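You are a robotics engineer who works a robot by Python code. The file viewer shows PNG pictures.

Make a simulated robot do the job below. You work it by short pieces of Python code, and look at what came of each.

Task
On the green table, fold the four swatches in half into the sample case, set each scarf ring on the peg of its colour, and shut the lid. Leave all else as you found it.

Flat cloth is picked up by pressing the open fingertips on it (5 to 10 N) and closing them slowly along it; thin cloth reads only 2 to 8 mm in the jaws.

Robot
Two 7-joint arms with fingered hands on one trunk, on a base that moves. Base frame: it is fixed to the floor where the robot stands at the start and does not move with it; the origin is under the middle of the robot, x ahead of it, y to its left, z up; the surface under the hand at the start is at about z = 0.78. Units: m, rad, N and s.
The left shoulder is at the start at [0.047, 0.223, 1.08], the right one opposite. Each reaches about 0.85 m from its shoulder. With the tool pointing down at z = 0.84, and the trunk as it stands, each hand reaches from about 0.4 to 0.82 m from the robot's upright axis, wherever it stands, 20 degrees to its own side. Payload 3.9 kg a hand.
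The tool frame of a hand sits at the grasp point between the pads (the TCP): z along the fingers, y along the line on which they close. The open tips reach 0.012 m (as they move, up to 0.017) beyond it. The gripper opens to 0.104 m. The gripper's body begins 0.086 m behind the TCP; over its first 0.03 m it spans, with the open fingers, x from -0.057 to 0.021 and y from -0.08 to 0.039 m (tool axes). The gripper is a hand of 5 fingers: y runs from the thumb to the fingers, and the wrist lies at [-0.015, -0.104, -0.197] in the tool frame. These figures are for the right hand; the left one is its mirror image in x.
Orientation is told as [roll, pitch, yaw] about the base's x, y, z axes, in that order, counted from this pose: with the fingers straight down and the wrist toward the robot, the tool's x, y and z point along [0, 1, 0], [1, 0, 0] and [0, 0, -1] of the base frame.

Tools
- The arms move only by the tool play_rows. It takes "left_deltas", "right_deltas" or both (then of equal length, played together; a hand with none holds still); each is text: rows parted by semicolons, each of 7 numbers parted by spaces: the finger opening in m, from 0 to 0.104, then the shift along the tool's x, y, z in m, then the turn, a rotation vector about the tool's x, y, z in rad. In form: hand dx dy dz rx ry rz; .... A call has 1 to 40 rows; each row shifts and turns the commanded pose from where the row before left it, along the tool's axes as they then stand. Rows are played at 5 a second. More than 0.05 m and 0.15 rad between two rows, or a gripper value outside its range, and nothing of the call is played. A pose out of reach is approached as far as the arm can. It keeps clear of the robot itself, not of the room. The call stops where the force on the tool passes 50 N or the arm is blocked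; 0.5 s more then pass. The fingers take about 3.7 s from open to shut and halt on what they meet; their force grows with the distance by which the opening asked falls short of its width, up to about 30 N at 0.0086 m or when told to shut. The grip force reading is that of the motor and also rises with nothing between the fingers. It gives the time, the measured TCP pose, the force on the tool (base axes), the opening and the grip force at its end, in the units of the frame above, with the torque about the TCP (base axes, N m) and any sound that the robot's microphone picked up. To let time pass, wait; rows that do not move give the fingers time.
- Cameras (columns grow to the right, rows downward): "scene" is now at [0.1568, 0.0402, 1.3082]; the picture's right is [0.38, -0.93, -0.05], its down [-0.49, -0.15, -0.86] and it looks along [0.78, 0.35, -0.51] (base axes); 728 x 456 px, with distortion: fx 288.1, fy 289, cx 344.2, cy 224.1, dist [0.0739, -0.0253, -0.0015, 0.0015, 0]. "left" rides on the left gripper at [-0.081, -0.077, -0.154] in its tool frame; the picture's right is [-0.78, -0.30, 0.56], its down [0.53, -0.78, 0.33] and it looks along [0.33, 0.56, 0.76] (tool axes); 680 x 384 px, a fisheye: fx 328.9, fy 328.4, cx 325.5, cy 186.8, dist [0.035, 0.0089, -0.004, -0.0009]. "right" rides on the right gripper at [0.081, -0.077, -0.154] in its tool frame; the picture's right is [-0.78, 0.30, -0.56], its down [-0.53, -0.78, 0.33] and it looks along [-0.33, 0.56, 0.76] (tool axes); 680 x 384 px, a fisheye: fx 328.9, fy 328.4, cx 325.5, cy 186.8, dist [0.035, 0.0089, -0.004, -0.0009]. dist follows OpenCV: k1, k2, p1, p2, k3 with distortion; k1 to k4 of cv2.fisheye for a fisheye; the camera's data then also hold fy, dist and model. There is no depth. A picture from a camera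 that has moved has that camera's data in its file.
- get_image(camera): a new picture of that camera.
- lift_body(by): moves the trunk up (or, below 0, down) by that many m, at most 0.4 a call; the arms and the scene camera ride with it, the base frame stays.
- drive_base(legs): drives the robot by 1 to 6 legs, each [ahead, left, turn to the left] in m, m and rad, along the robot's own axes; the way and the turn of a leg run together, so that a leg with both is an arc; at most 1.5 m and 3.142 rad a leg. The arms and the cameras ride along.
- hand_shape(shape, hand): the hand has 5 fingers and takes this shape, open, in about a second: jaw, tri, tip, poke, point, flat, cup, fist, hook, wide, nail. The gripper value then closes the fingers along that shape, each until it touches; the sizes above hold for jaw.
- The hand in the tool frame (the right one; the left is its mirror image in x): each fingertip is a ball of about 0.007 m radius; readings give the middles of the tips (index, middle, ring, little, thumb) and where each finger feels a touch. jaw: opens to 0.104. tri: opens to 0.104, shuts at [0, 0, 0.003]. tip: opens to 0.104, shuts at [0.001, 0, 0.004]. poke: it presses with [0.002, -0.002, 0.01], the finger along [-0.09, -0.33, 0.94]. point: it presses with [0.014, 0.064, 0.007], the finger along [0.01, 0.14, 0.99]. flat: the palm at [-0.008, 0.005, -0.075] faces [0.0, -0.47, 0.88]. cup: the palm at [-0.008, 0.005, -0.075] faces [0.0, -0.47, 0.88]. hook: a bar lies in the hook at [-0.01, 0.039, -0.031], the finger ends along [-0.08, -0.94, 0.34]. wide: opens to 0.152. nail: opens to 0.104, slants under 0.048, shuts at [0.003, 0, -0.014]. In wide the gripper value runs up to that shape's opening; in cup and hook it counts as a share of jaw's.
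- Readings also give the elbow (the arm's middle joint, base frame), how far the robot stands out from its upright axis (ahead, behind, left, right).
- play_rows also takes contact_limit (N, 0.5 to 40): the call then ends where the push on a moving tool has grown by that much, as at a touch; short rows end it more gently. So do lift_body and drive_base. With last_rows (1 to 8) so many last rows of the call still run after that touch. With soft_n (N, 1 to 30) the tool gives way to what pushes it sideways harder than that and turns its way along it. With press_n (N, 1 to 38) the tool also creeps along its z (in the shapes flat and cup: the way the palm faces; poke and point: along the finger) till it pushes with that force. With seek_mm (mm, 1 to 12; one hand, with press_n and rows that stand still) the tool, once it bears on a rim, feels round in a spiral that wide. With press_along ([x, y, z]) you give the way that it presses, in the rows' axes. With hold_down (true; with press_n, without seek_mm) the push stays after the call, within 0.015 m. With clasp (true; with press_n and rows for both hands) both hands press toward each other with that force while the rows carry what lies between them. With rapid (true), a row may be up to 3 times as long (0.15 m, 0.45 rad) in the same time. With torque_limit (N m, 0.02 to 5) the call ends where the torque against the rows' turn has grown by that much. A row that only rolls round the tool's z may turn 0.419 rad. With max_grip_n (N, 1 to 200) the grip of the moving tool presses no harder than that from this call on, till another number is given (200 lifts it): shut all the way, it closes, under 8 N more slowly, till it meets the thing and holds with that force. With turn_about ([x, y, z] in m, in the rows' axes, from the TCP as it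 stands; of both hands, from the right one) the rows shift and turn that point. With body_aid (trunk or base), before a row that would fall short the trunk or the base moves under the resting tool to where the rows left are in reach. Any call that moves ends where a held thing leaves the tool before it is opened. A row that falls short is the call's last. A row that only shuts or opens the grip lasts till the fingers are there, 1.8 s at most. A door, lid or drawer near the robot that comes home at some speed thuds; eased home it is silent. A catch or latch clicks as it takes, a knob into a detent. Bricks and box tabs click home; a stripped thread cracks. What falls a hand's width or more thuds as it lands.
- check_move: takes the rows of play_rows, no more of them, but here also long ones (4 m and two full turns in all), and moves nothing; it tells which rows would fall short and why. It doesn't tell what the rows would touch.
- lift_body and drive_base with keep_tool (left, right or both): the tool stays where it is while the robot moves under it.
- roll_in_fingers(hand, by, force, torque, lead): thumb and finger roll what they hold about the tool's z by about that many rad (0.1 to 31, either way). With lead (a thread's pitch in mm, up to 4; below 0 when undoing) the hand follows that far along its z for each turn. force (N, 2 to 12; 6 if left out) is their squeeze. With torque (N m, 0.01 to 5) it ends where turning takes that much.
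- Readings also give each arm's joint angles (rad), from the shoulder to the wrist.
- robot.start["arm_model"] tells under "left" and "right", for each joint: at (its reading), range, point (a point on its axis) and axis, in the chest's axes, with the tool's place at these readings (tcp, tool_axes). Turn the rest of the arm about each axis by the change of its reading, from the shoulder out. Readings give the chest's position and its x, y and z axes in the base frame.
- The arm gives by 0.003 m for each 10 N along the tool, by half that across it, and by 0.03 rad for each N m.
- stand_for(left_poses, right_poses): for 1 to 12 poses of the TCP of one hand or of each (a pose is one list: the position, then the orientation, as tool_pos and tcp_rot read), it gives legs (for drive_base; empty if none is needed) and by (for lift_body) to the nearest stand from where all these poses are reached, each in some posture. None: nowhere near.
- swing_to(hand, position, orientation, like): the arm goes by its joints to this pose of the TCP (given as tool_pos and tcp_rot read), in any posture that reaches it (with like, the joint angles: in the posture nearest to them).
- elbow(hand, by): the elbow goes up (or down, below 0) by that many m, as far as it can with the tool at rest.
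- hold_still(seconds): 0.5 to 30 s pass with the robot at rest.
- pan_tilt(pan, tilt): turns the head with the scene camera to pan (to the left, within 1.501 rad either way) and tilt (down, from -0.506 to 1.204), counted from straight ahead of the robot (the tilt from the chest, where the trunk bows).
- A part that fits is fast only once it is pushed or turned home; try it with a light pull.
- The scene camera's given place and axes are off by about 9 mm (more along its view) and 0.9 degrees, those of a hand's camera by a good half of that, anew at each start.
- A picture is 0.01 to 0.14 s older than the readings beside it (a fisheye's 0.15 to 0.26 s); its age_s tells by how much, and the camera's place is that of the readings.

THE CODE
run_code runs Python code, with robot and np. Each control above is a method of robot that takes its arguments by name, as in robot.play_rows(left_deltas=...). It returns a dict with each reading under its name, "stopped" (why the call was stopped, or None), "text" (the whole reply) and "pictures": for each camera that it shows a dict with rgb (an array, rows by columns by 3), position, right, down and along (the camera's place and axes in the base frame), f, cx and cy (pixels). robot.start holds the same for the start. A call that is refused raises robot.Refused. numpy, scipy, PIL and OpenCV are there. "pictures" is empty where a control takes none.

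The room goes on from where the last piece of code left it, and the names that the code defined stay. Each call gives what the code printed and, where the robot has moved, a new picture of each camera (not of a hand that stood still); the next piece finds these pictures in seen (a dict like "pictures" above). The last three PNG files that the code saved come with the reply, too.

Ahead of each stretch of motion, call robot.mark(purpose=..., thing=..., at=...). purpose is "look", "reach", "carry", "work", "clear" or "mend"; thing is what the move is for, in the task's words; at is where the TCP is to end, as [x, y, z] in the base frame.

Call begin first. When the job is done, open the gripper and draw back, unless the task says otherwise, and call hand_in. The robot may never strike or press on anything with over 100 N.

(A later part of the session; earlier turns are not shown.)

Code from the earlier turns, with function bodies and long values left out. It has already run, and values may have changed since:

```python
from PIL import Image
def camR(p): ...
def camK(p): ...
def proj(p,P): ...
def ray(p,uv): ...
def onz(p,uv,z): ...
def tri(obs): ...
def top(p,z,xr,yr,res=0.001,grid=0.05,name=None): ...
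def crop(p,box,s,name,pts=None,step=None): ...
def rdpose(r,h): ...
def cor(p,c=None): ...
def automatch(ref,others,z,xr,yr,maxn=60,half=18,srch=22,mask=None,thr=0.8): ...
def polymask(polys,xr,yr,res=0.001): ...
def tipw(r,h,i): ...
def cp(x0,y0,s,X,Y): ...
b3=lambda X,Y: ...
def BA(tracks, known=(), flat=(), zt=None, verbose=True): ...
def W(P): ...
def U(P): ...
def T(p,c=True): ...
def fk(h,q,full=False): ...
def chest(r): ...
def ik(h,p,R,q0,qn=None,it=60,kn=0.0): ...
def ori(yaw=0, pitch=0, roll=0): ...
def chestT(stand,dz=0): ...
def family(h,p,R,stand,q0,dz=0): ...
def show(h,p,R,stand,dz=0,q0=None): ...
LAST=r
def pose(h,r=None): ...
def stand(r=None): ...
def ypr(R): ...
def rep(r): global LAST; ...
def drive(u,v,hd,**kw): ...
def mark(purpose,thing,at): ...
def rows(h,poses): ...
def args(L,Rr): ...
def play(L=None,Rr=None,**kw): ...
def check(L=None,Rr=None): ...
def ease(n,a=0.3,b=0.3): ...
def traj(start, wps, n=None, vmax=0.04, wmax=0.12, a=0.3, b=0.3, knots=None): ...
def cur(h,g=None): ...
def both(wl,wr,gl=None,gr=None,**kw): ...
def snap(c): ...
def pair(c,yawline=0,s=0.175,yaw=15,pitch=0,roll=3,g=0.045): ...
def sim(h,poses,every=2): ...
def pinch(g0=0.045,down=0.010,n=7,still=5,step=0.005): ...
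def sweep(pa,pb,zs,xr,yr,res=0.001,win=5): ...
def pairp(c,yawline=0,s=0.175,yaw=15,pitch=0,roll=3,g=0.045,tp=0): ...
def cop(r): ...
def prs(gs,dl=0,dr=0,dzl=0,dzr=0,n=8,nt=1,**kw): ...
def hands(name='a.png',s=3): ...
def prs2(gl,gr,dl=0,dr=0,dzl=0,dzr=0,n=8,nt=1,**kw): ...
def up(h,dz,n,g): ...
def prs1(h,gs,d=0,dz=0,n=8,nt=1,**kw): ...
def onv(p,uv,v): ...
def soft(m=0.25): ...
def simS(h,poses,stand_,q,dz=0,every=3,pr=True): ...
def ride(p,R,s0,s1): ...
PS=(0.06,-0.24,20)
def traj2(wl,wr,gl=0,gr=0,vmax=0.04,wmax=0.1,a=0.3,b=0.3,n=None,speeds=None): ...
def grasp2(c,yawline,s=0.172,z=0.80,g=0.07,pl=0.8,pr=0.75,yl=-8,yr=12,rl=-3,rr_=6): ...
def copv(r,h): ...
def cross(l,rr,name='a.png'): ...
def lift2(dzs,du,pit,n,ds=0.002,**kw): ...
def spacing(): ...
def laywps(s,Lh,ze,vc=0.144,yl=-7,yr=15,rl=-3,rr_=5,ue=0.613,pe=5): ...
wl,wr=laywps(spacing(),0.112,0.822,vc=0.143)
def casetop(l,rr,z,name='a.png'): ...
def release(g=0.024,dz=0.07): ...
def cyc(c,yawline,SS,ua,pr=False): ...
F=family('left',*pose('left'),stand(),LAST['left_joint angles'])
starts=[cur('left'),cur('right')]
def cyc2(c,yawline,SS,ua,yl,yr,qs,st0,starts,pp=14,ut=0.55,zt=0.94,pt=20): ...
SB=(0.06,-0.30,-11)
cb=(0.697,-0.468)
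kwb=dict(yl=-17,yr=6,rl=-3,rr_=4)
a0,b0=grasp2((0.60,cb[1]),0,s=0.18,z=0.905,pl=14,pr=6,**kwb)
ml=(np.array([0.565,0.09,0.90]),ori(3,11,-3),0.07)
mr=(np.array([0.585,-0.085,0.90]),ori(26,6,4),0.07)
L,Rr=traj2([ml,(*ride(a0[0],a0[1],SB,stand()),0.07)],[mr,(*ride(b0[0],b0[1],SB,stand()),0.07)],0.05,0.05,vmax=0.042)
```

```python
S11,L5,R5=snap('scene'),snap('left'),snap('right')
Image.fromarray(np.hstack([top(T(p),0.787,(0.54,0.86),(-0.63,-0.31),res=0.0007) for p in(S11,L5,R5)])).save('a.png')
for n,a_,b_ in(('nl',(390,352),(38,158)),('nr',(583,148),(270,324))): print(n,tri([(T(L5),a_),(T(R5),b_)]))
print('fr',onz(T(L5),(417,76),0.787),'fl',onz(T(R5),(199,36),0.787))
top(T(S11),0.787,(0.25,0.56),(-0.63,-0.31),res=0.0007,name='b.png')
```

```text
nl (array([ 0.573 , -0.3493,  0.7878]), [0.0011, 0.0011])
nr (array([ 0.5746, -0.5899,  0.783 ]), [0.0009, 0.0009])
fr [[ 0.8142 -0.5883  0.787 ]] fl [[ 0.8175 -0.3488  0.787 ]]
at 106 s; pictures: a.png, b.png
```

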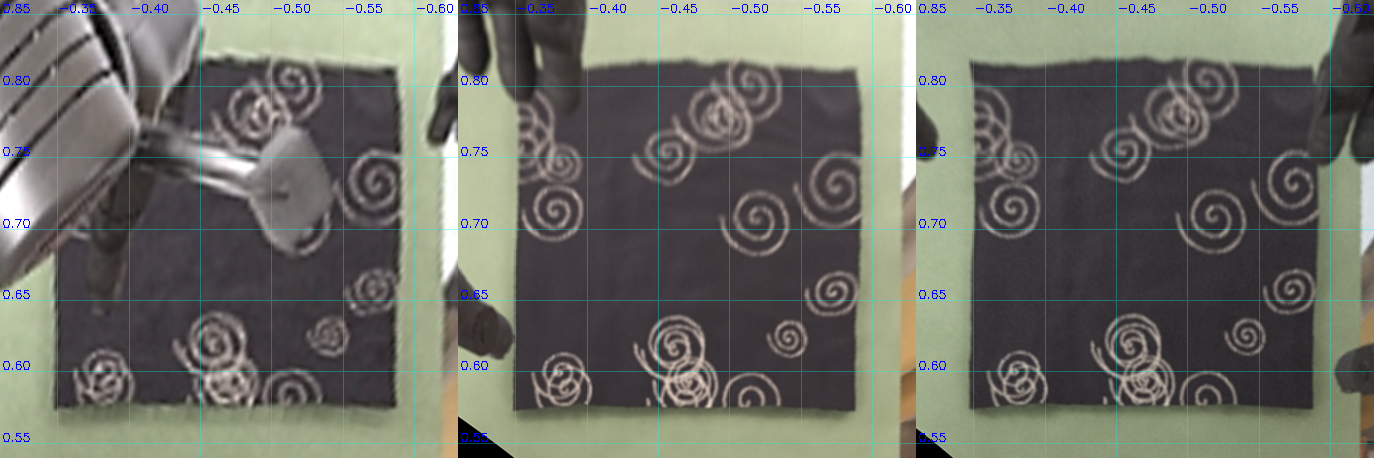

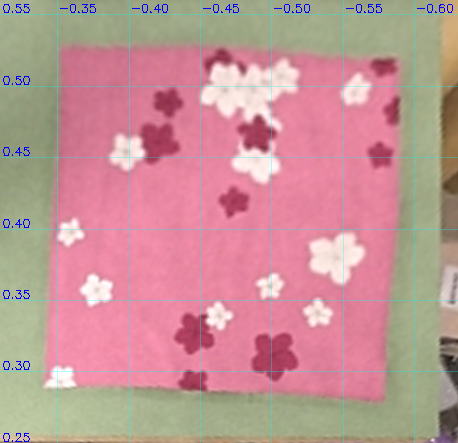

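```python
def quiet(r):
    global LAST; LAST=r; return r
def fy(r,h):
    P,R=rdpose(r,h); return float((R.T@np.array(r.get(h+'_mean force',r[h+'_force'])))[1]*0.5+(R.T@np.array(r[h+'_force']))[1]*0.5)
def pstep(gl,gr,dl,dr,n,mg):
    f=lambda gs,d:'; '.join('%.4f 0 0 0 %.5f 0 0'%(g,-np.radians(d) if i==0 else 0) for i,g in enumerate(gs))
    r=quiet(robot.play_rows(left_deltas=f(gl,dl),right_deltas=f(gr,dr),press_n=n,hold_down=True,max_grip_n=mg))
    print(r['t'],r['stopped'],' | '.join('%s d%.2f w %.4f gf %.1f fy %.1f Fz %.1f cop %.3f pit %.1f z %.4f'%(h[0],d,r[h+'_grip_width'],r[h+'_gripper_force'],fy(r,h),r[h+'_force'][2],copv(r,h),ypr(pose(h)[1])[1],pose(h)[0][2]) for h,d in(('left',dl),('right',dr))))
    return r
def gather(g0,wend=0.03,maxit=7):
    r=pstep([g0]*6,[g0]*6,0,0,8,6)
    d={h:float(np.clip(17*(copv(r,h)+0.008),-0.7,0.7)) for h in('left','right')}
    for it in range(maxit):
        G={h:[max(r[h+'_grip_width']-0.007,0),max(r[h+'_grip_width']-0.013,0),max(r[h+'_grip_width']-0.016,0)] for h in d}
        r=pstep(G['left'],G['right'],d['left'],d['right'],7.5,6.5)
        if r['stopped'] or max(r[h+'_grip_width'] for h in d)<wend: break
        d={h:float(np.clip(np.degrees(0.00022*fy(r,h)/(r[h+'_grip_width']+0.015))+0.15,-1,1.5)) for h in d}
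    return r
cb=(0.6945,-0.469); kwb=dict(yl=-15,yr=7,rl=-3,rr_=3)
a,b=grasp2(cb,-0.3,s=0.175,g=0.078,pl=0.7,pr=0.6,**kwb); a1,b1=grasp2((0.682,-0.47),-0.3,s=0.178,z=0.84,g=0.078,pl=3,pr=2,**kwb)
L,Rr=traj2([a1,a],[b1,b],0.078,0.078,speeds=[0.04,0.02],b=0.4)
t=check(L,Rr)
if t.startswith('every'):
    play(L,Rr)
    mark('work','black swatch',a[0]-[0,0,0.008])
    r=gather(0.078)
    l,rr=hands('b.png'); cross(l,rr)
```

```text
every row is in reach
left fingertips at the last pose, as now bent (base frame): [[0.796, -0.251, 0.797], [0.798, -0.234, 0.796], [0.799, -0.217, 0.798], [0.801, -0.202, 0.811], [0.713, -0.239, 0.797]]
right fingertips at the last pose, as now bent (base frame): [[0.826, -0.395, 0.797], [0.831, -0.411, 0.796], [0.837, -0.427, 0.799], [0.843, -0.442, 0.812], [0.748, -0.426, 0.797]]
t 108.4 stopped: None stand [  0.059  -0.3   -11.688] chest [ 0.044 -0.296  1.167]
  left [ 0.6951 -0.3812  0.7995] [-15.3   0.8  -3.1] F [-0.7  0.3 -0.6] w 0.0804 gf 0.1 elbow [ 0.378 -0.119  0.96 ] q [ 0.89  0.09 -0.72  1.11  0.28 -1.15  0.59]
  right [ 0.6942 -0.5558  0.7997] [6.6 0.6 2.8] F [-0.4 -0.3  0.5] w 0.0764 gf 0.1 elbow [ 0.315 -0.678  1.095] q [ 1.4   0.36 -1.76  0.91 -1.79  0.6  -2.73]
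  * left joints allow a turn about the tool's z of : [1.222, -1.047]
  * right joints allow a turn about the tool's z of : [1.222, 0.0]
110.1 None l d0.00 w 0.0751 gf 0.6 fy -1.4 Fz 7.8 cop -0.002 pit 0.9 z 0.7917 | r d0.00 w 0.0774 gf 0.1 fy -0.1 Fz 9.9 cop -0.018 pit 0.9 z 0.7919
111.2 None l d0.11 w 0.0653 gf 6.8 fy -2.2 Fz 6.8 cop -0.008 pit 0.8 z 0.7922 | r d-0.17 w 0.0653 gf 6.2 fy -0.9 Fz 7.8 cop -0.016 pit 0.6 z 0.7923
112.3 None l d-0.20 w 0.0486 gf 5.2 fy -3.0 Fz 7.3 cop -0.035 pit 0.7 z 0.7922 | r d0.01 w 0.0462 gf 3.8 fy -0.7 Fz 6.7 cop -0.003 pit 0.7 z 0.7926
113.4 None l d-0.45 w 0.0319 gf 5.0 fy 2.5 Fz 6.2 cop 0.050 pit 0.7 z 0.7921 | r d0.01 w 0.0330 gf 6.7 fy 3.9 Fz 7.6 cop 0.029 pit 1.3 z 0.7926
114.5 None l d0.83 w 0.0236 gf 6.5 fy 4.6 Fz 6.9 cop 0.036 pit 1.7 z 0.7920 | r d1.18 w 0.0232 gf 7.1 fy 4.8 Fz 7.0 cop 0.017 pit 2.1 z 0.7920
at 115 s; pictures: scene, right, left, b.png, a.png
```

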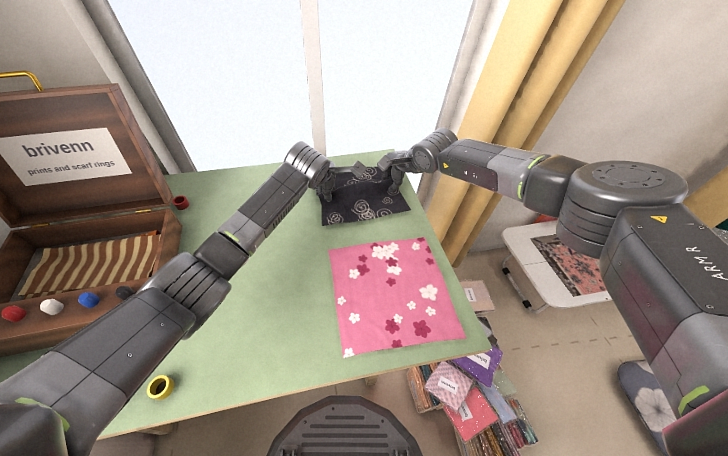

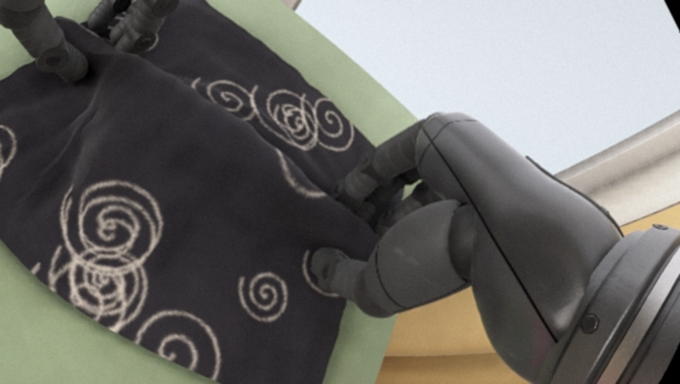

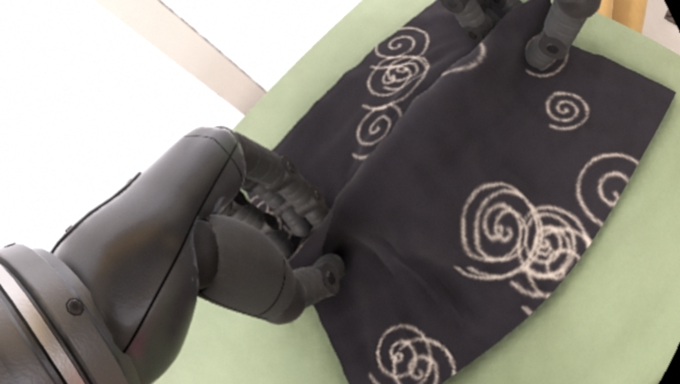

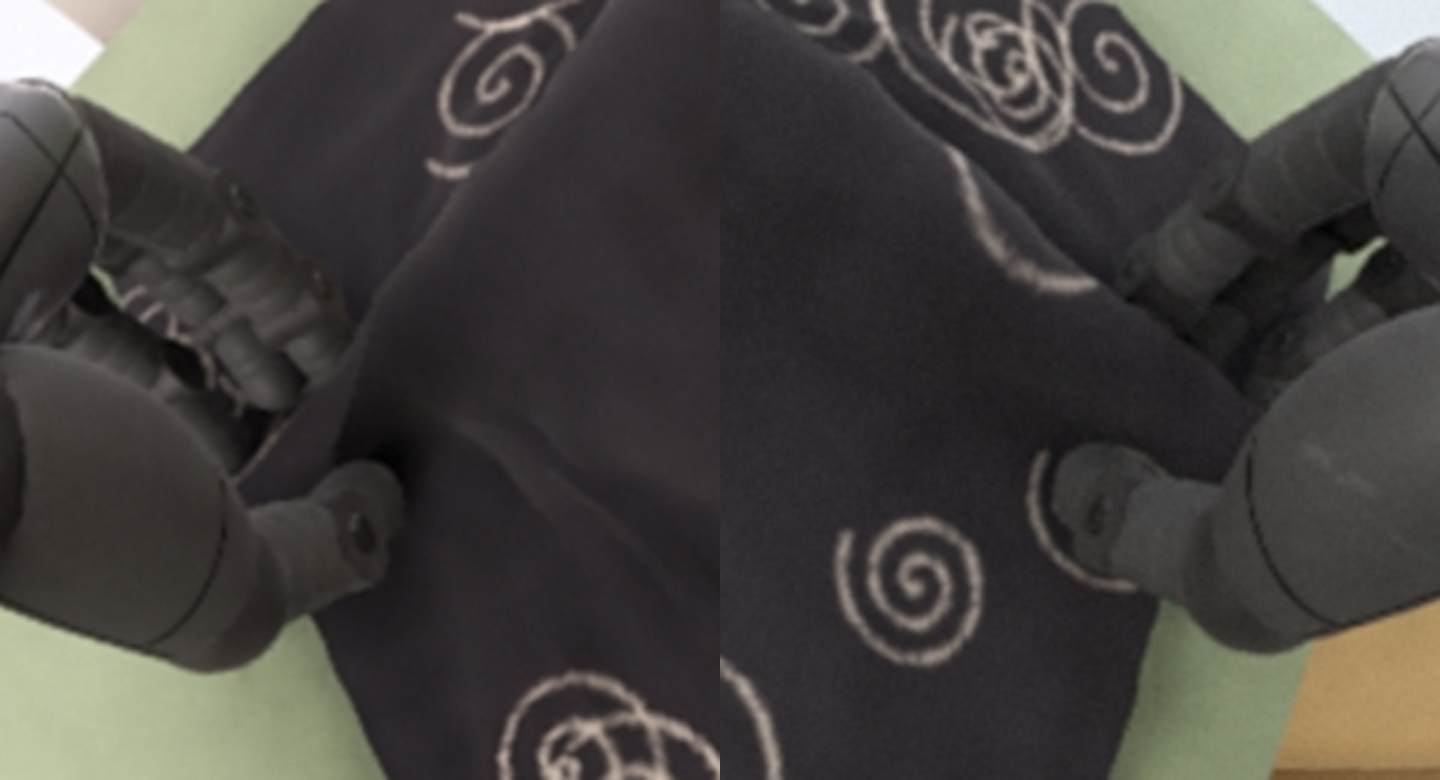

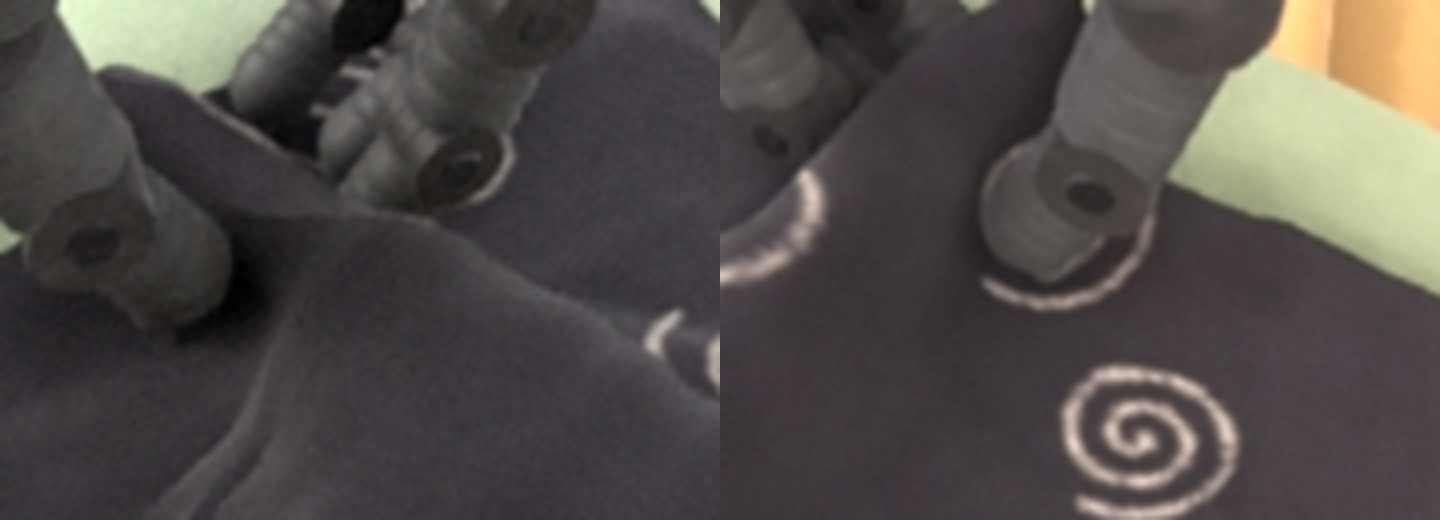

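```python
r=prs2([0.0]*6,[0.0]*6,dl=3.0,dr=2.0,nt=2,max_grip_n=8,n=4)
l,rr=hands('b.png'); cross(l,rr)
```

```text
t 116.6 stopped: None stand [  0.059  -0.3   -11.688] chest [ 0.043 -0.296  1.167]
  left [ 0.6961 -0.382   0.7908] [-15.    4.1  -3.1] F [ 1.4 -0.8  4.4] w 0.012 gf 7.7 elbow [ 0.371 -0.116  0.95 ] q [ 0.85  0.1  -0.73  1.13  0.22 -1.09  0.62]
  right [ 0.6964 -0.5546  0.7921] [6.7 4.1 2.7] F [3.2 1.  5. ] w 0.0109 gf 8.0 elbow [ 0.311 -0.682  1.089] q [ 1.38  0.38 -1.77  0.95 -1.88  0.52 -2.65]
  * left_mean force : [1.29, -0.88, 3.91]
  * left_still pressing with : 4
  * right_mean force : [2.5, 1.56, 4.66]
  * right_still pressing with : 4
  * left joints allow a turn about the tool's z of : [1.222, -1.222]
  * right joints allow a turn about the tool's z of : [1.396, 0.0]
  cop left F [-0.6  1.8 -4.3] y 0.0235 x -0.0039 tips [[-0.0069, 0.0086, 0.0037], [0.0106, 0.0103, 0.003], [-0.0015, -0.007, -0.0001]]
  cop right F [ 0.9  3.6 -4.7] y 0.0118 x -0.0055 tips [[0.0057, 0.0094, 0.0024], [-0.0105, 0.0128, 0.004], [0.0007, -0.0051, 0.0014]]
at 117 s; pictures: scene, right, left, b.png, a.png
```

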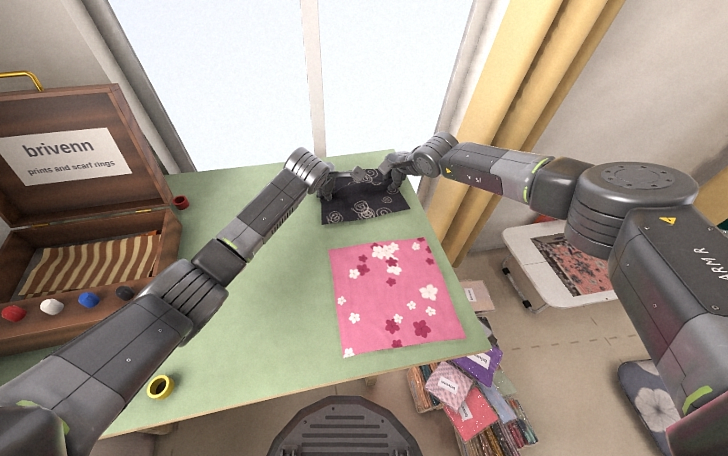

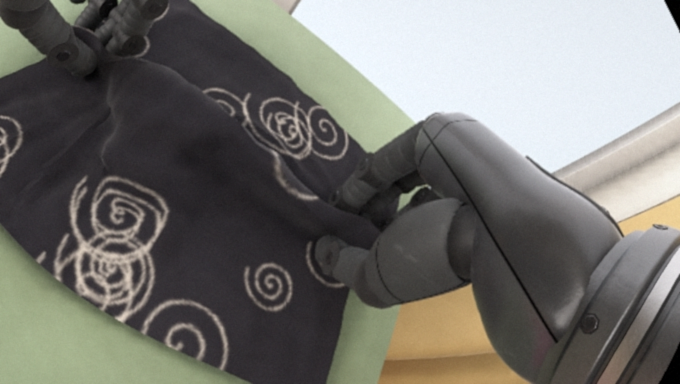

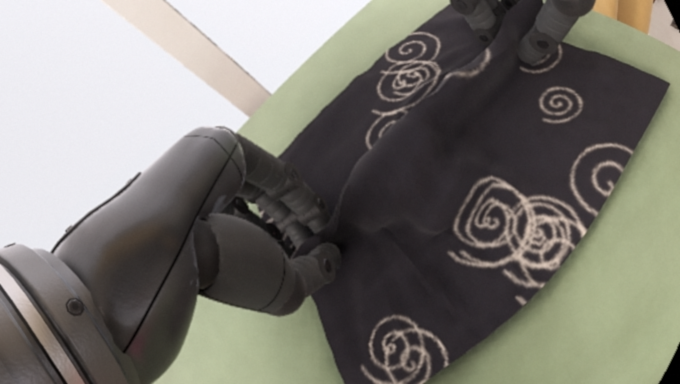

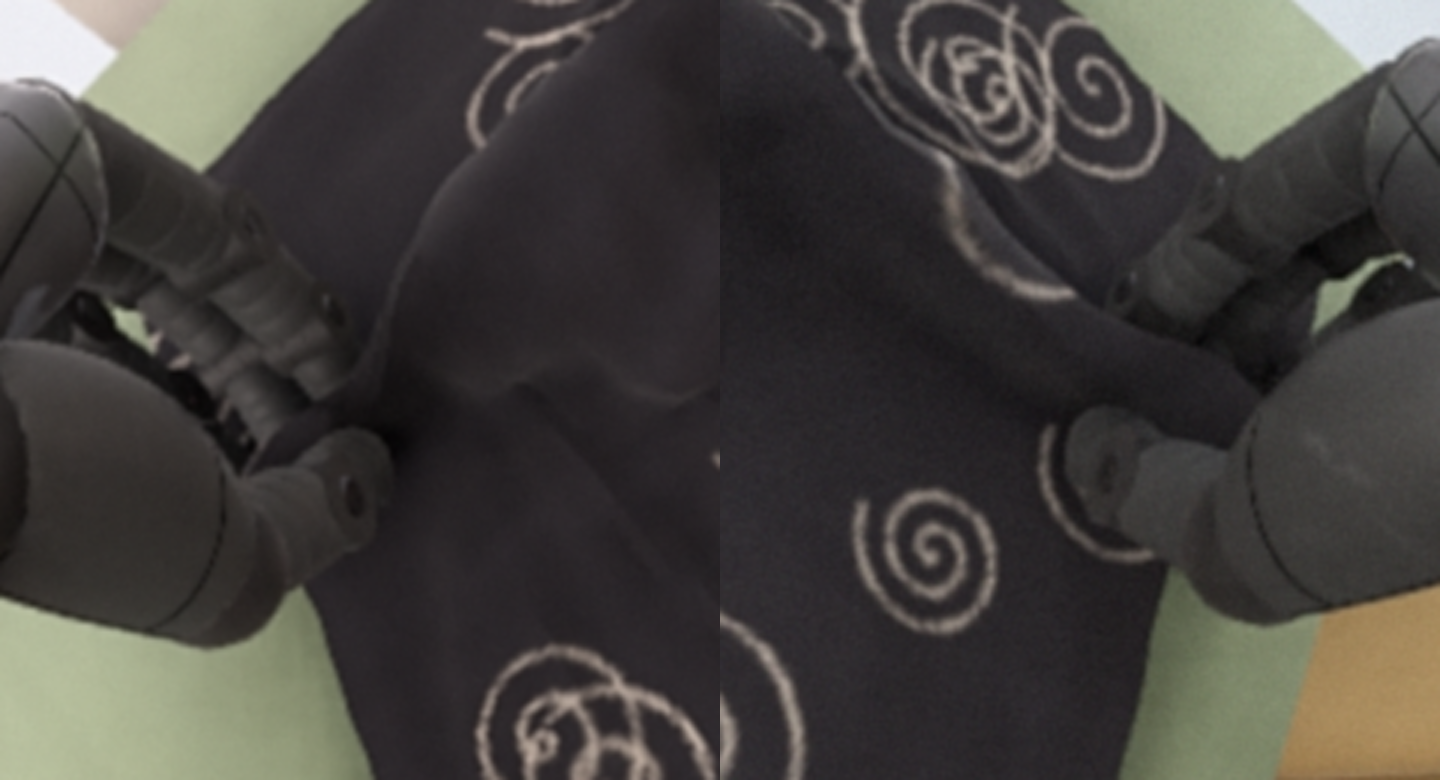

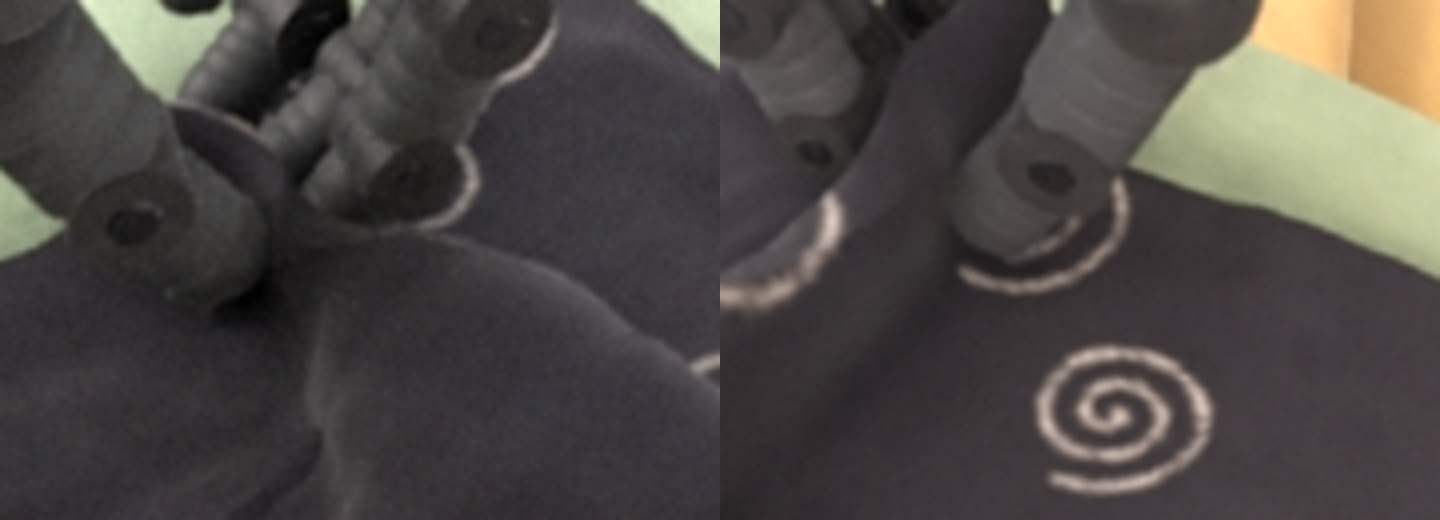

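```python
mark('work','black swatch',(0.696,-0.383,0.84))
L,Rr=lift2([0.045],[0],[5],n=6,a=0.6,b=0.2)
r=play(L,Rr,max_grip_n=11); cop(r)
l,rr=hands('b.png'); cross(l,rr)
```

```text
t 118.3 stopped: None stand [  0.059  -0.3   -11.688] chest [ 0.044 -0.296  1.167]
  left [ 0.6945 -0.383   0.8336] [-15.    4.5  -3. ] F [-0.6  0.3 -0.2] w 0.0025 gf 10.7 elbow [ 0.377 -0.113  0.958] q [ 0.88  0.11 -0.71  1.23  0.24 -1.2   0.61]
  right [ 0.6951 -0.5544  0.8335] [6.5 4.6 2.9] F [-0.3  0.3  0.2] w 0.0058 gf 10.8 elbow [ 0.307 -0.697  1.112] q [ 1.45  0.43 -1.76  1.06 -1.9   0.58 -2.59]
  * left joints allow a turn about the tool's z of : [1.396, -1.222]
  * right joints allow a turn about the tool's z of : [1.396, 0.0]
  cop left F [ 0.2 -0.6  0.1] y None x None tips [[-0.0054, 0.0077, 0.0038], [0.0106, 0.0062, 0.0043], [-0.002, -0.0049, 0.0016]]
  cop right F [ 0.3 -0.2 -0.2] y None x None tips [[0.0045, 0.0085, 0.0046], [-0.0105, 0.0082, 0.0035], [0.0007, -0.0051, 0.0014]]
at 118 s; pictures: scene, right, left, b.png, a.png
```

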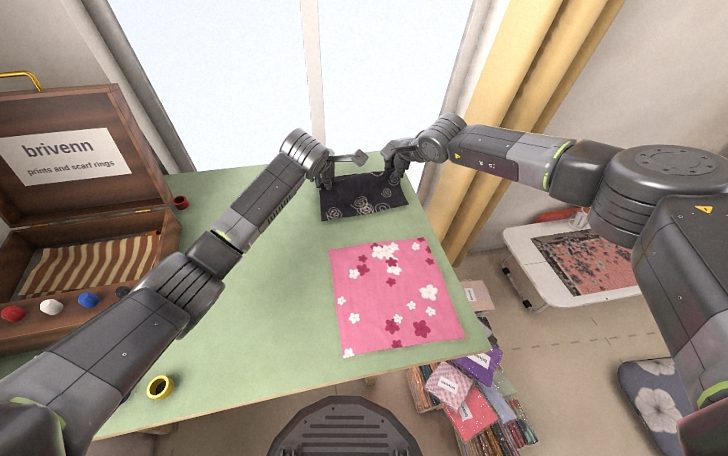

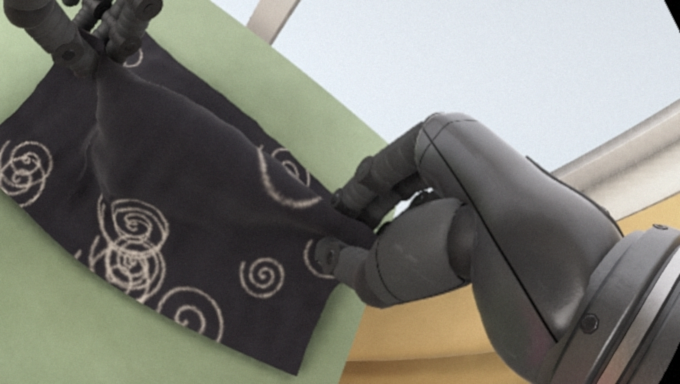

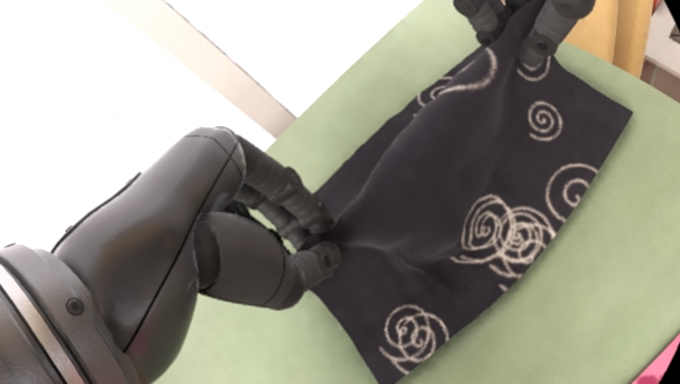

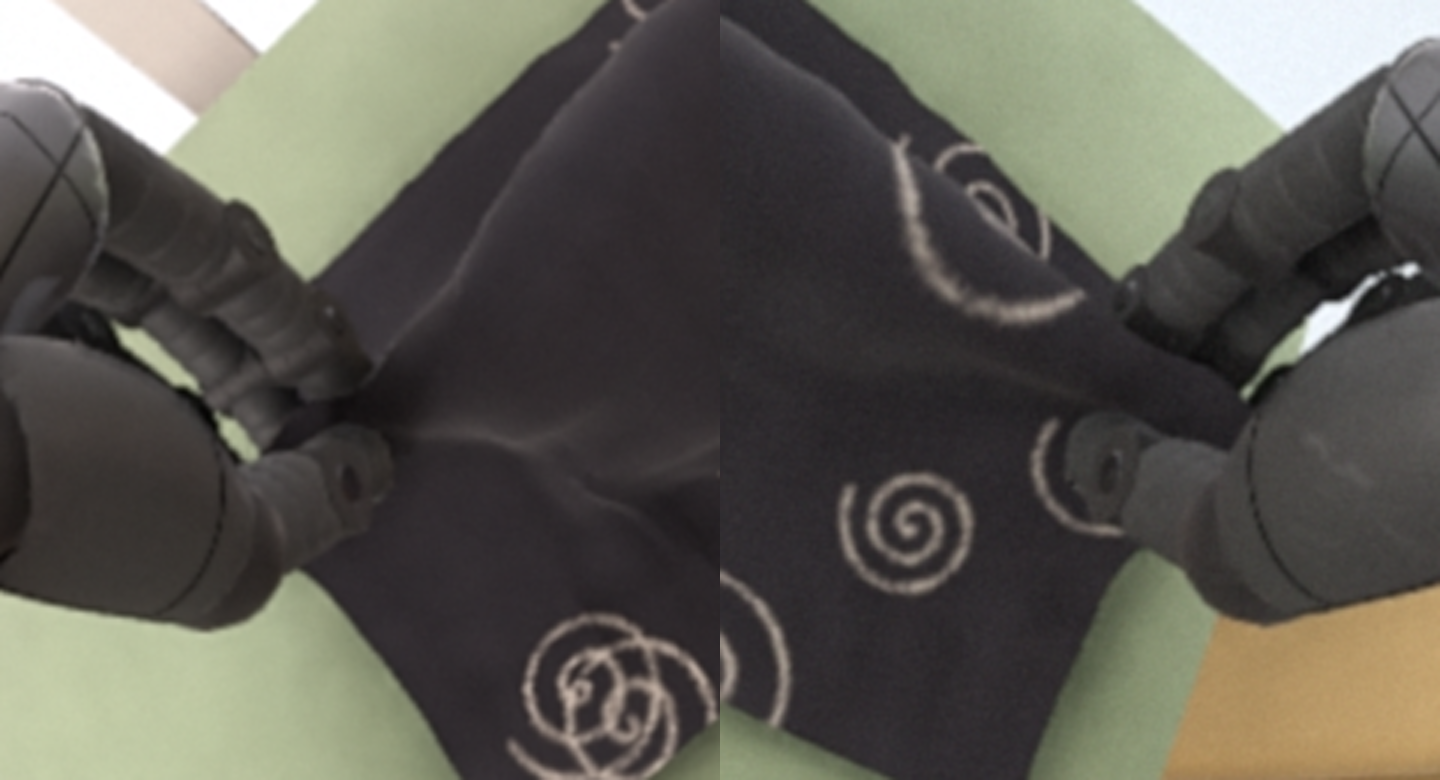

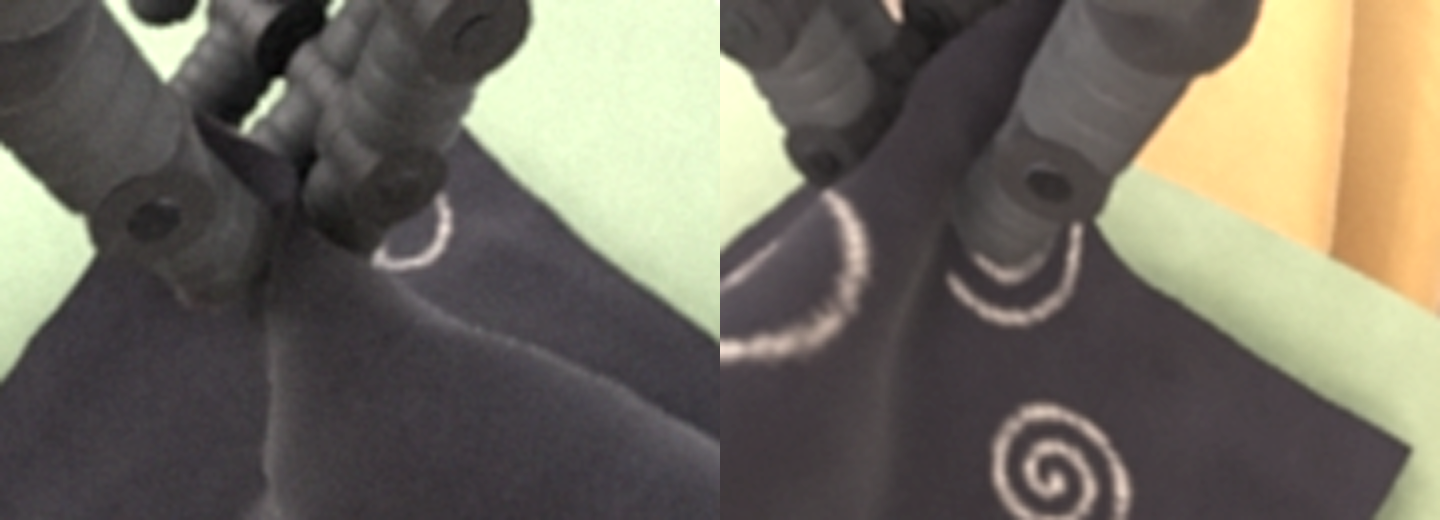

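```python
def lift3(dzs,du,pl_,pr_,dv=None,**kw):
    (pl,Ql),(pr,Qr)=pose('left'),pose('right'); yl,yr=ypr(Ql),ypr(Qr); z0=(pl[2]+pr[2])/2; dv=dv or [0]*len(dzs)
    wl=[(np.array([pl[0]+d,pl[1]+e,z0+dz]),ori(yl[0],p,yl[2]),0) for dz,d,e,p in zip(dzs,du,dv,pl_)]
    wr=[(np.array([pr[0]+d,pr[1]+e,z0+dz]),ori(yr[0],p,yr[2]),0) for dz,d,e,p in zip(dzs,du,dv,pr_)]
    return traj2(wl,wr,**kw)
L,Rr=lift3([0.065,0.11,0.13],[0,-0.045,-0.125],[8,14,20],[6,10,14],speeds=[0.02,0.025,0.028],a=0.2,b=0.3); print(len(L))
def laywps(s,Ll,Lr,ze,vc=0.144,yl=-8,yr=14,rl=-3,rr_=4,uel=0.613,uer=0.613,pe=5):
    Lh=max(Ll,Lr); Ls=min(Ll,Lr)
    def K(ue,ph): return [(0.41,0.884+Lh,ph),(0.41,0.846+Ls,ph-4),(0.46,0.815+Ls*0.95,11),(0.51,0.89,8),((0.51+ue)/2,max(0.852,ze+0.02),7),(ue-0.02,ze+0.008,pe+1),(ue,ze,pe)]
    return [((u,vc+s/2,z),ori(yl,p,rl),0) for u,z,p in K(uel,20)],[((u,vc-s/2,z),ori(yr,p,rr_),0) for u,z,p in K(uer,16)]
wl,wr=laywps(spacing(),0.112,0.095,0.824)
for h,tr_,w,dv,ph in(('left',L,wl,0,22),('right',Rr,wr,-0.17,16)):
    E,e,Q=simS(h,tr_,stand(),np.array(LAST[h+'_joint angles']),pr=False)
    post=ride(tr_[-1][0],tr_[-1][1],stand(),PS); mid=(np.array([0.46,0.05+dv,0.992]),ori(ypr(w[0][1])[0]+10,ph,ypr(w[0][1])[2]),0)
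    E3,e3,Q3=simS(h,traj((*post,0),[mid]+w,n=30),PS,Q[-1],pr=False)
    print(h,Q[-1].round(2),post[0].round(3),'maxv',E3[:,1].max().round(3),e.max().round(4),e3.max().round(4))
t=check(L,Rr)
if t.startswith('every'):
    mark('carry','black swatch',(0.61,0.23,0.824)); play(L,Rr)
```

```text
12
left [ 0.76  0.2  -0.79  2.01  0.   -1.6   0.8 ] [ 0.538 -0.042  0.964] maxv 0.274 0.0002 0.0001
right [ 1.65  0.88 -1.73  1.91 -2.32  0.81 -2.08] [ 0.628 -0.188  0.964] maxv -0.26 0.0001 0.0002
every row is in reach
left fingertips at the last pose, as now bent (base frame): [[0.64, -0.274, 0.962], [0.639, -0.257, 0.96], [0.636, -0.24, 0.961], [0.635, -0.223, 0.973], [0.627, -0.268, 0.96]]
right fingertips at the last pose, as now bent (base frame): [[0.672, -0.429, 0.962], [0.677, -0.444, 0.961], [0.678, -0.461, 0.963], [0.682, -0.477, 0.974], [0.66, -0.437, 0.961]]
t 121.4 stopped: None stand [  0.059  -0.3   -11.688] chest [ 0.042 -0.296  1.167]
  left [ 0.5692 -0.3826  0.9623] [-14.9  20.   -2.9] F [-0.  -0.1 -0.7] w 0.0025 gf 10.8 elbow [ 0.359 -0.074  0.937] q [ 0.78  0.22 -0.82  2.    0.02 -1.6   0.84]
  right [ 0.5695 -0.5551  0.9628] [ 6.6 14.   2.9] F [-0.5  0.5  0. ] w 0.0058 gf 11.1 elbow [ 0.205 -0.803  1.166] q [ 1.63  0.88 -1.7   1.91 -2.32  0.82 -2.09]
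  * left joints allow a turn about the tool's z of : [4.189, -0.873]
  * right joints allow a turn about the tool's z of : [5.585, -0.349]
at 121 s; pictures: scene, right, left
```

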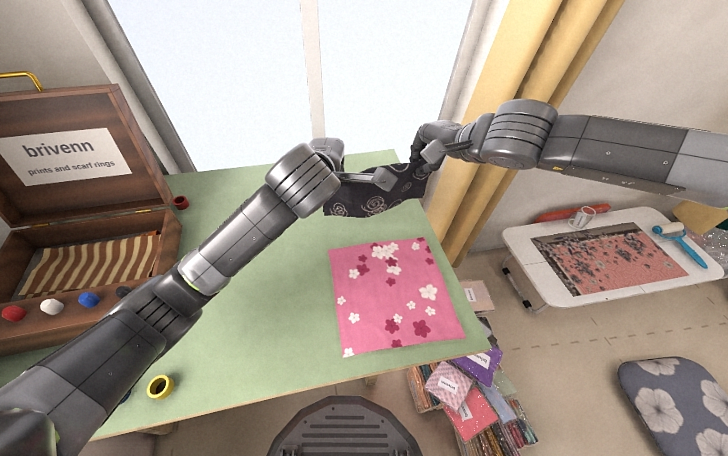

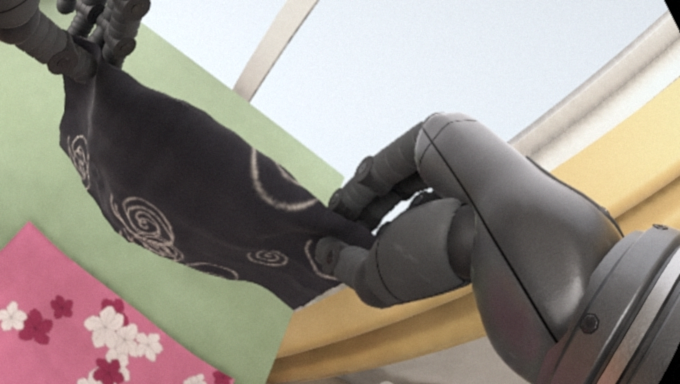

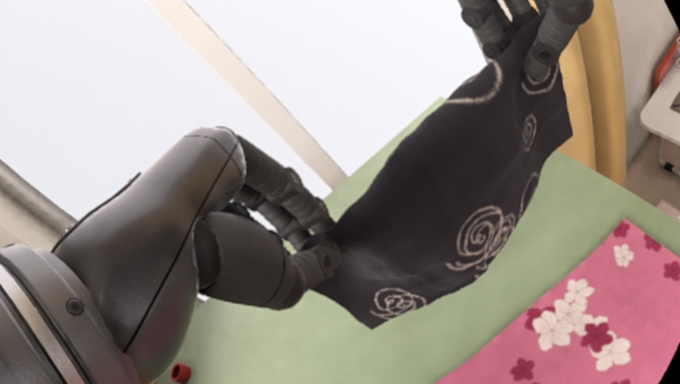

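```python
S12,l,rr=snap('scene'),snap('left'),snap('right')
print(tri([(T(S12),(324,215)),(T(l),(372,329)),(T(rr),(59,143))]),tri([(T(S12),(423,198)),(T(l),(572,135)),(T(rr),(294,309))]))
rep(robot.elbow(hand='left',by=-0.032))
drive(*PS)
def carry(wl,wr):
    s=np.linalg.norm(np.array(wl[0][0])-wr[0][0]); yl,yr=ypr(wl[0][1]),ypr(wr[0][1]); al=np.radians(12)
    c=np.array([0.47,-0.025,wl[0][0][2]-0.002]); d=np.array([-np.sin(al),np.cos(al),0])*s/2
    return traj2([(c+d,ori(yl[0]+10,22,yl[2]),0)]+wl[:4],[(c-d,ori(yr[0]+8,16,yr[2]),0)]+wr[:4],speeds=[0.03,0.034,0.02,0.02,0.02],a=0.2,b=0.1)
L,Rr=carry(wl,wr); print(len(L)); sim('left',L,3); check(L,Rr)
```

```text
(array([ 0.5723, -0.3545,  0.8607]), [0.0002, 0.0015, 0.0017]) (array([ 0.5767, -0.5909,  0.8625]), [0.0011, 0.0007, 0.0016])
t 122.4 stopped: None stand [  0.059  -0.3   -11.688] chest [ 0.042 -0.297  1.167]
  left [ 0.5692 -0.3832  0.9628] [-15.   20.4  -3. ] F [-0.5  0.2 -0.6] w 0.0025 gf 10.6 elbow [ 0.322 -0.111  0.905] q [ 0.65  0.08 -0.65  2.   -0.1  -1.58  0.62]
  right [ 0.5692 -0.5554  0.9632] [ 6.6 14.   2.9] F [-0.4  0.4  0.3] w 0.0058 gf 10.7 elbow [ 0.205 -0.803  1.166] q [ 1.63  0.88 -1.7   1.91 -2.32  0.82 -2.09]
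t 124.2 stopped: None stand [ 0.06  -0.236 20.226] chest [ 0.043 -0.241  1.167]
  left [ 0.5366 -0.0369  0.9627] [16.9 20.4 -3.1] F [-0.4 -0.  -0.5] w 0.0025 gf 10.6 elbow [0.184 0.061 0.905] q [ 0.65  0.08 -0.65  2.01 -0.11 -1.58  0.63]
  right [ 0.6276 -0.1833  0.9633] [38.4 13.9  2.7] F [-0.2  0.4  0.3] w 0.0058 gf 11.4 elbow [ 0.449 -0.587  1.166] q [ 1.63  0.88 -1.7   1.91 -2.32  0.82 -2.09]
23
   left 0 [ 0.534 -0.036  0.964] elbow [0.182 0.064 0.905] [ 0.64  0.09 -0.65  2.01 -0.09 -1.58  0.62] 0.0
   left 3 [ 0.504 -0.013  0.977] elbow [0.16  0.093 0.901] [ 0.61  0.19 -0.57  2.15  0.05 -1.58  0.54] 0.0
   left 6 [0.461 0.043 0.993] elbow [0.113 0.147 0.906] [ 0.54  0.39 -0.35  2.28  0.4  -1.53  0.4 ] 0.0
   left 9 [0.429 0.138 0.995] elbow [0.045 0.202 0.928] [ 0.43  0.63 -0.04  2.19  0.86 -1.36  0.13] 0.0001
   left 12 [0.41  0.229 0.996] elbow [0.015 0.233 0.957] [ 0.41  0.78  0.13  1.95  1.19 -1.31 -0.18] 0.0
   left 15 [0.41  0.23  0.942] elbow [0.007 0.222 0.944] [ 0.34  0.75  0.08  1.9   1.14 -1.27 -0.23] 0.0
   left 18 [0.457 0.23  0.907] elbow [0.054 0.217 0.945] [ 0.51  0.68 -0.1   1.72  1.04 -1.27 -0.26] 0.0
   left 21 [0.506 0.23  0.891] elbow [0.106 0.208 0.955] [ 0.67  0.59 -0.22  1.51  0.96 -1.27 -0.29] 0.0
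   left 22 [0.51 0.23 0.89] elbow [0.111 0.207 0.956] [ 0.69  0.58 -0.23  1.49  0.96 -1.27 -0.3 ] 0.0001
every row is in reach
left fingertips at the last pose, as now bent (base frame): [[0.466, 0.315, 0.888], [0.464, 0.332, 0.887], [0.459, 0.348, 0.889], [0.458, 0.365, 0.901], [0.453, 0.32, 0.889]]
right fingertips at the last pose, as now bent (base frame): [[0.497, 0.162, 0.888], [0.503, 0.147, 0.887], [0.506, 0.13, 0.889], [0.513, 0.116, 0.9], [0.485, 0.152, 0.888]]
at 124 s; pictures: scene, right, left
```

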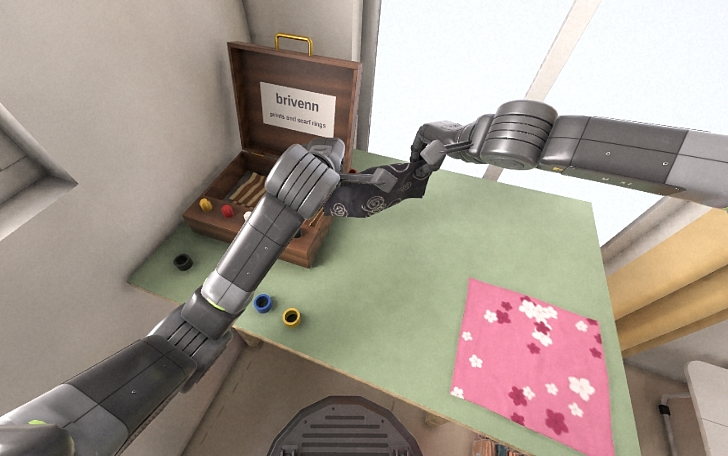

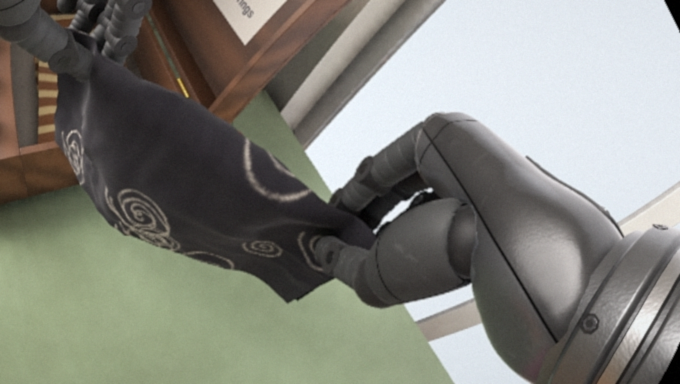

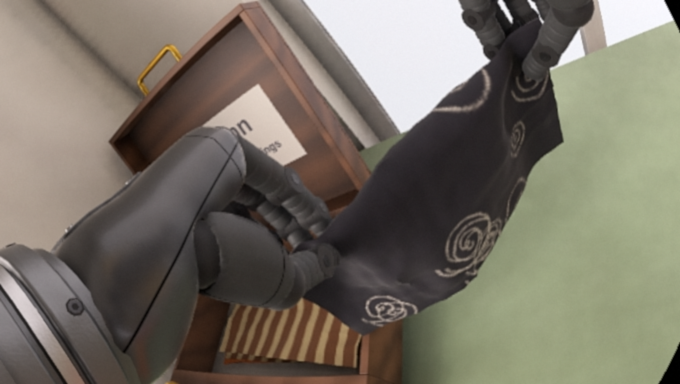

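```python
wl,wr=laywps(spacing(),0.106,0.10,0.824,vc=0.146,uel=0.611,uer=0.607,pe=3)
L,Rr=carry(wl,wr); r=play(L,Rr)
```

```text
t 130.8 stopped: None stand [ 0.06  -0.236 20.226] chest [ 0.043 -0.24   1.168]
  left [0.5107 0.231  0.8899] [-8.1  8.2 -2.9] F [-0.7 -0.1 -0.7] w 0.0024 gf 10.8 elbow [0.101 0.225 0.972] q [ 0.71  0.66 -0.34  1.5   1.03 -1.19 -0.24]
  right [0.5108 0.0584 0.8908] [14.   8.1  3.9] F [-0.1  0.3  0. ] w 0.005 gf 10.4 elbow [ 0.447 -0.298  1.111] q [ 1.45 -0.04 -1.68  1.43 -2.52  1.44 -1.43]
  * left joints allow a turn about the tool's z of : [1.396, -1.92]
  * right joints allow a turn about the tool's z of : [1.047, -1.222]
at 131 s; pictures: scene, right, left
```

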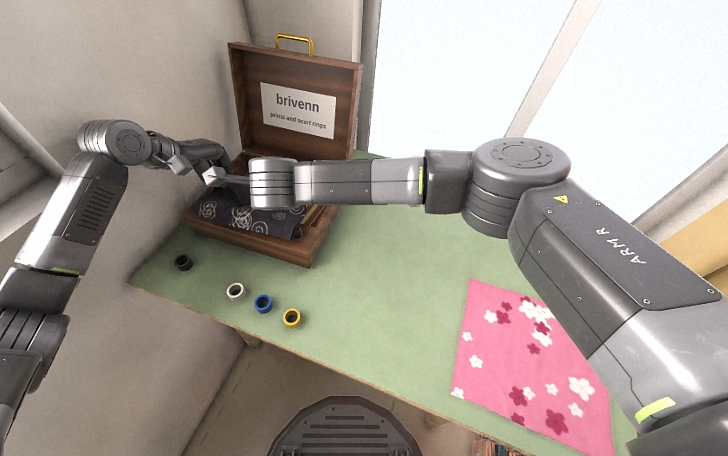

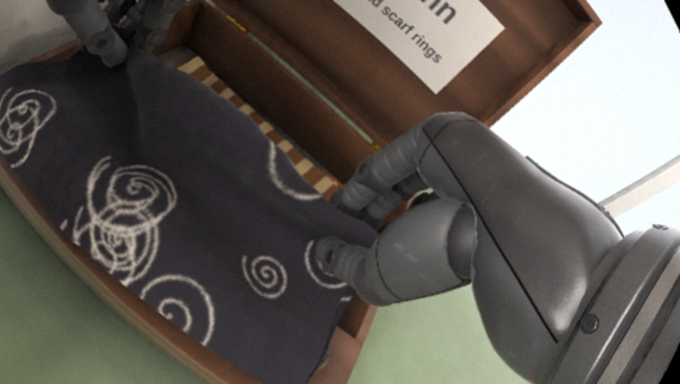

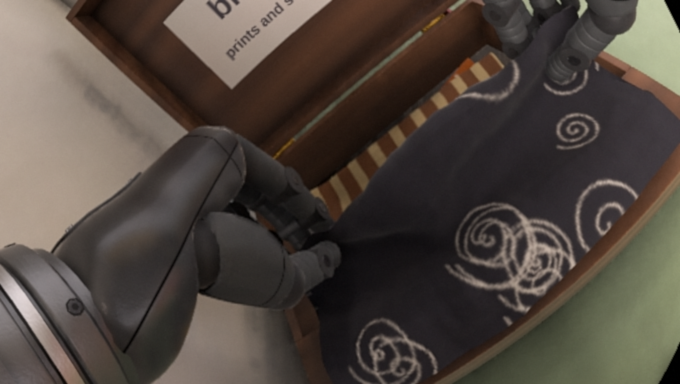

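```python
L,Rr=traj2(wl[4:],wr[4:],speeds=[0.018,0.015,0.012],a=0.15,b=0.3)
r=play(L,Rr)
l,rr=snap('left'),snap('right')
def casetop(l,rr,z,name='a.png',k=1.4): Image.fromarray(np.hstack([np.clip(top(T(p),z,(0.44,0.70),(-0.03,0.32),res=0.0005).astype(float)*k,0,255).astype(np.uint8) for p in(l,rr)])).save(name)
casetop(l,rr,0.803,k=2)
```

```text
t 133.2 stopped: None stand [ 0.06  -0.236 20.226] chest [ 0.044 -0.24   1.168]
  left [0.6107 0.2322 0.8241] [-8.   2.9 -3.1] F [-0.5 -0.1 -0.2] w 0.0024 gf 11.3 elbow [0.212 0.174 1.006] q [ 1.01  0.37 -0.48  0.81  0.96 -1.05 -0.49]
  right [0.6068 0.0599 0.8231] [14.   3.1  4. ] F [ 0.2  0.2 -0.2] w 0.005 gf 10.3 elbow [ 0.434 -0.286  1.084] q [ 1.36 -0.08 -1.69  0.95 -2.42  1.09 -1.7 ]
  * left joints allow a turn about the tool's z of : [0.349, -1.745]
  * right joints allow a turn about the tool's z of : [0.524, -0.873]
at 133 s; pictures: scene, right, left, a.png
```

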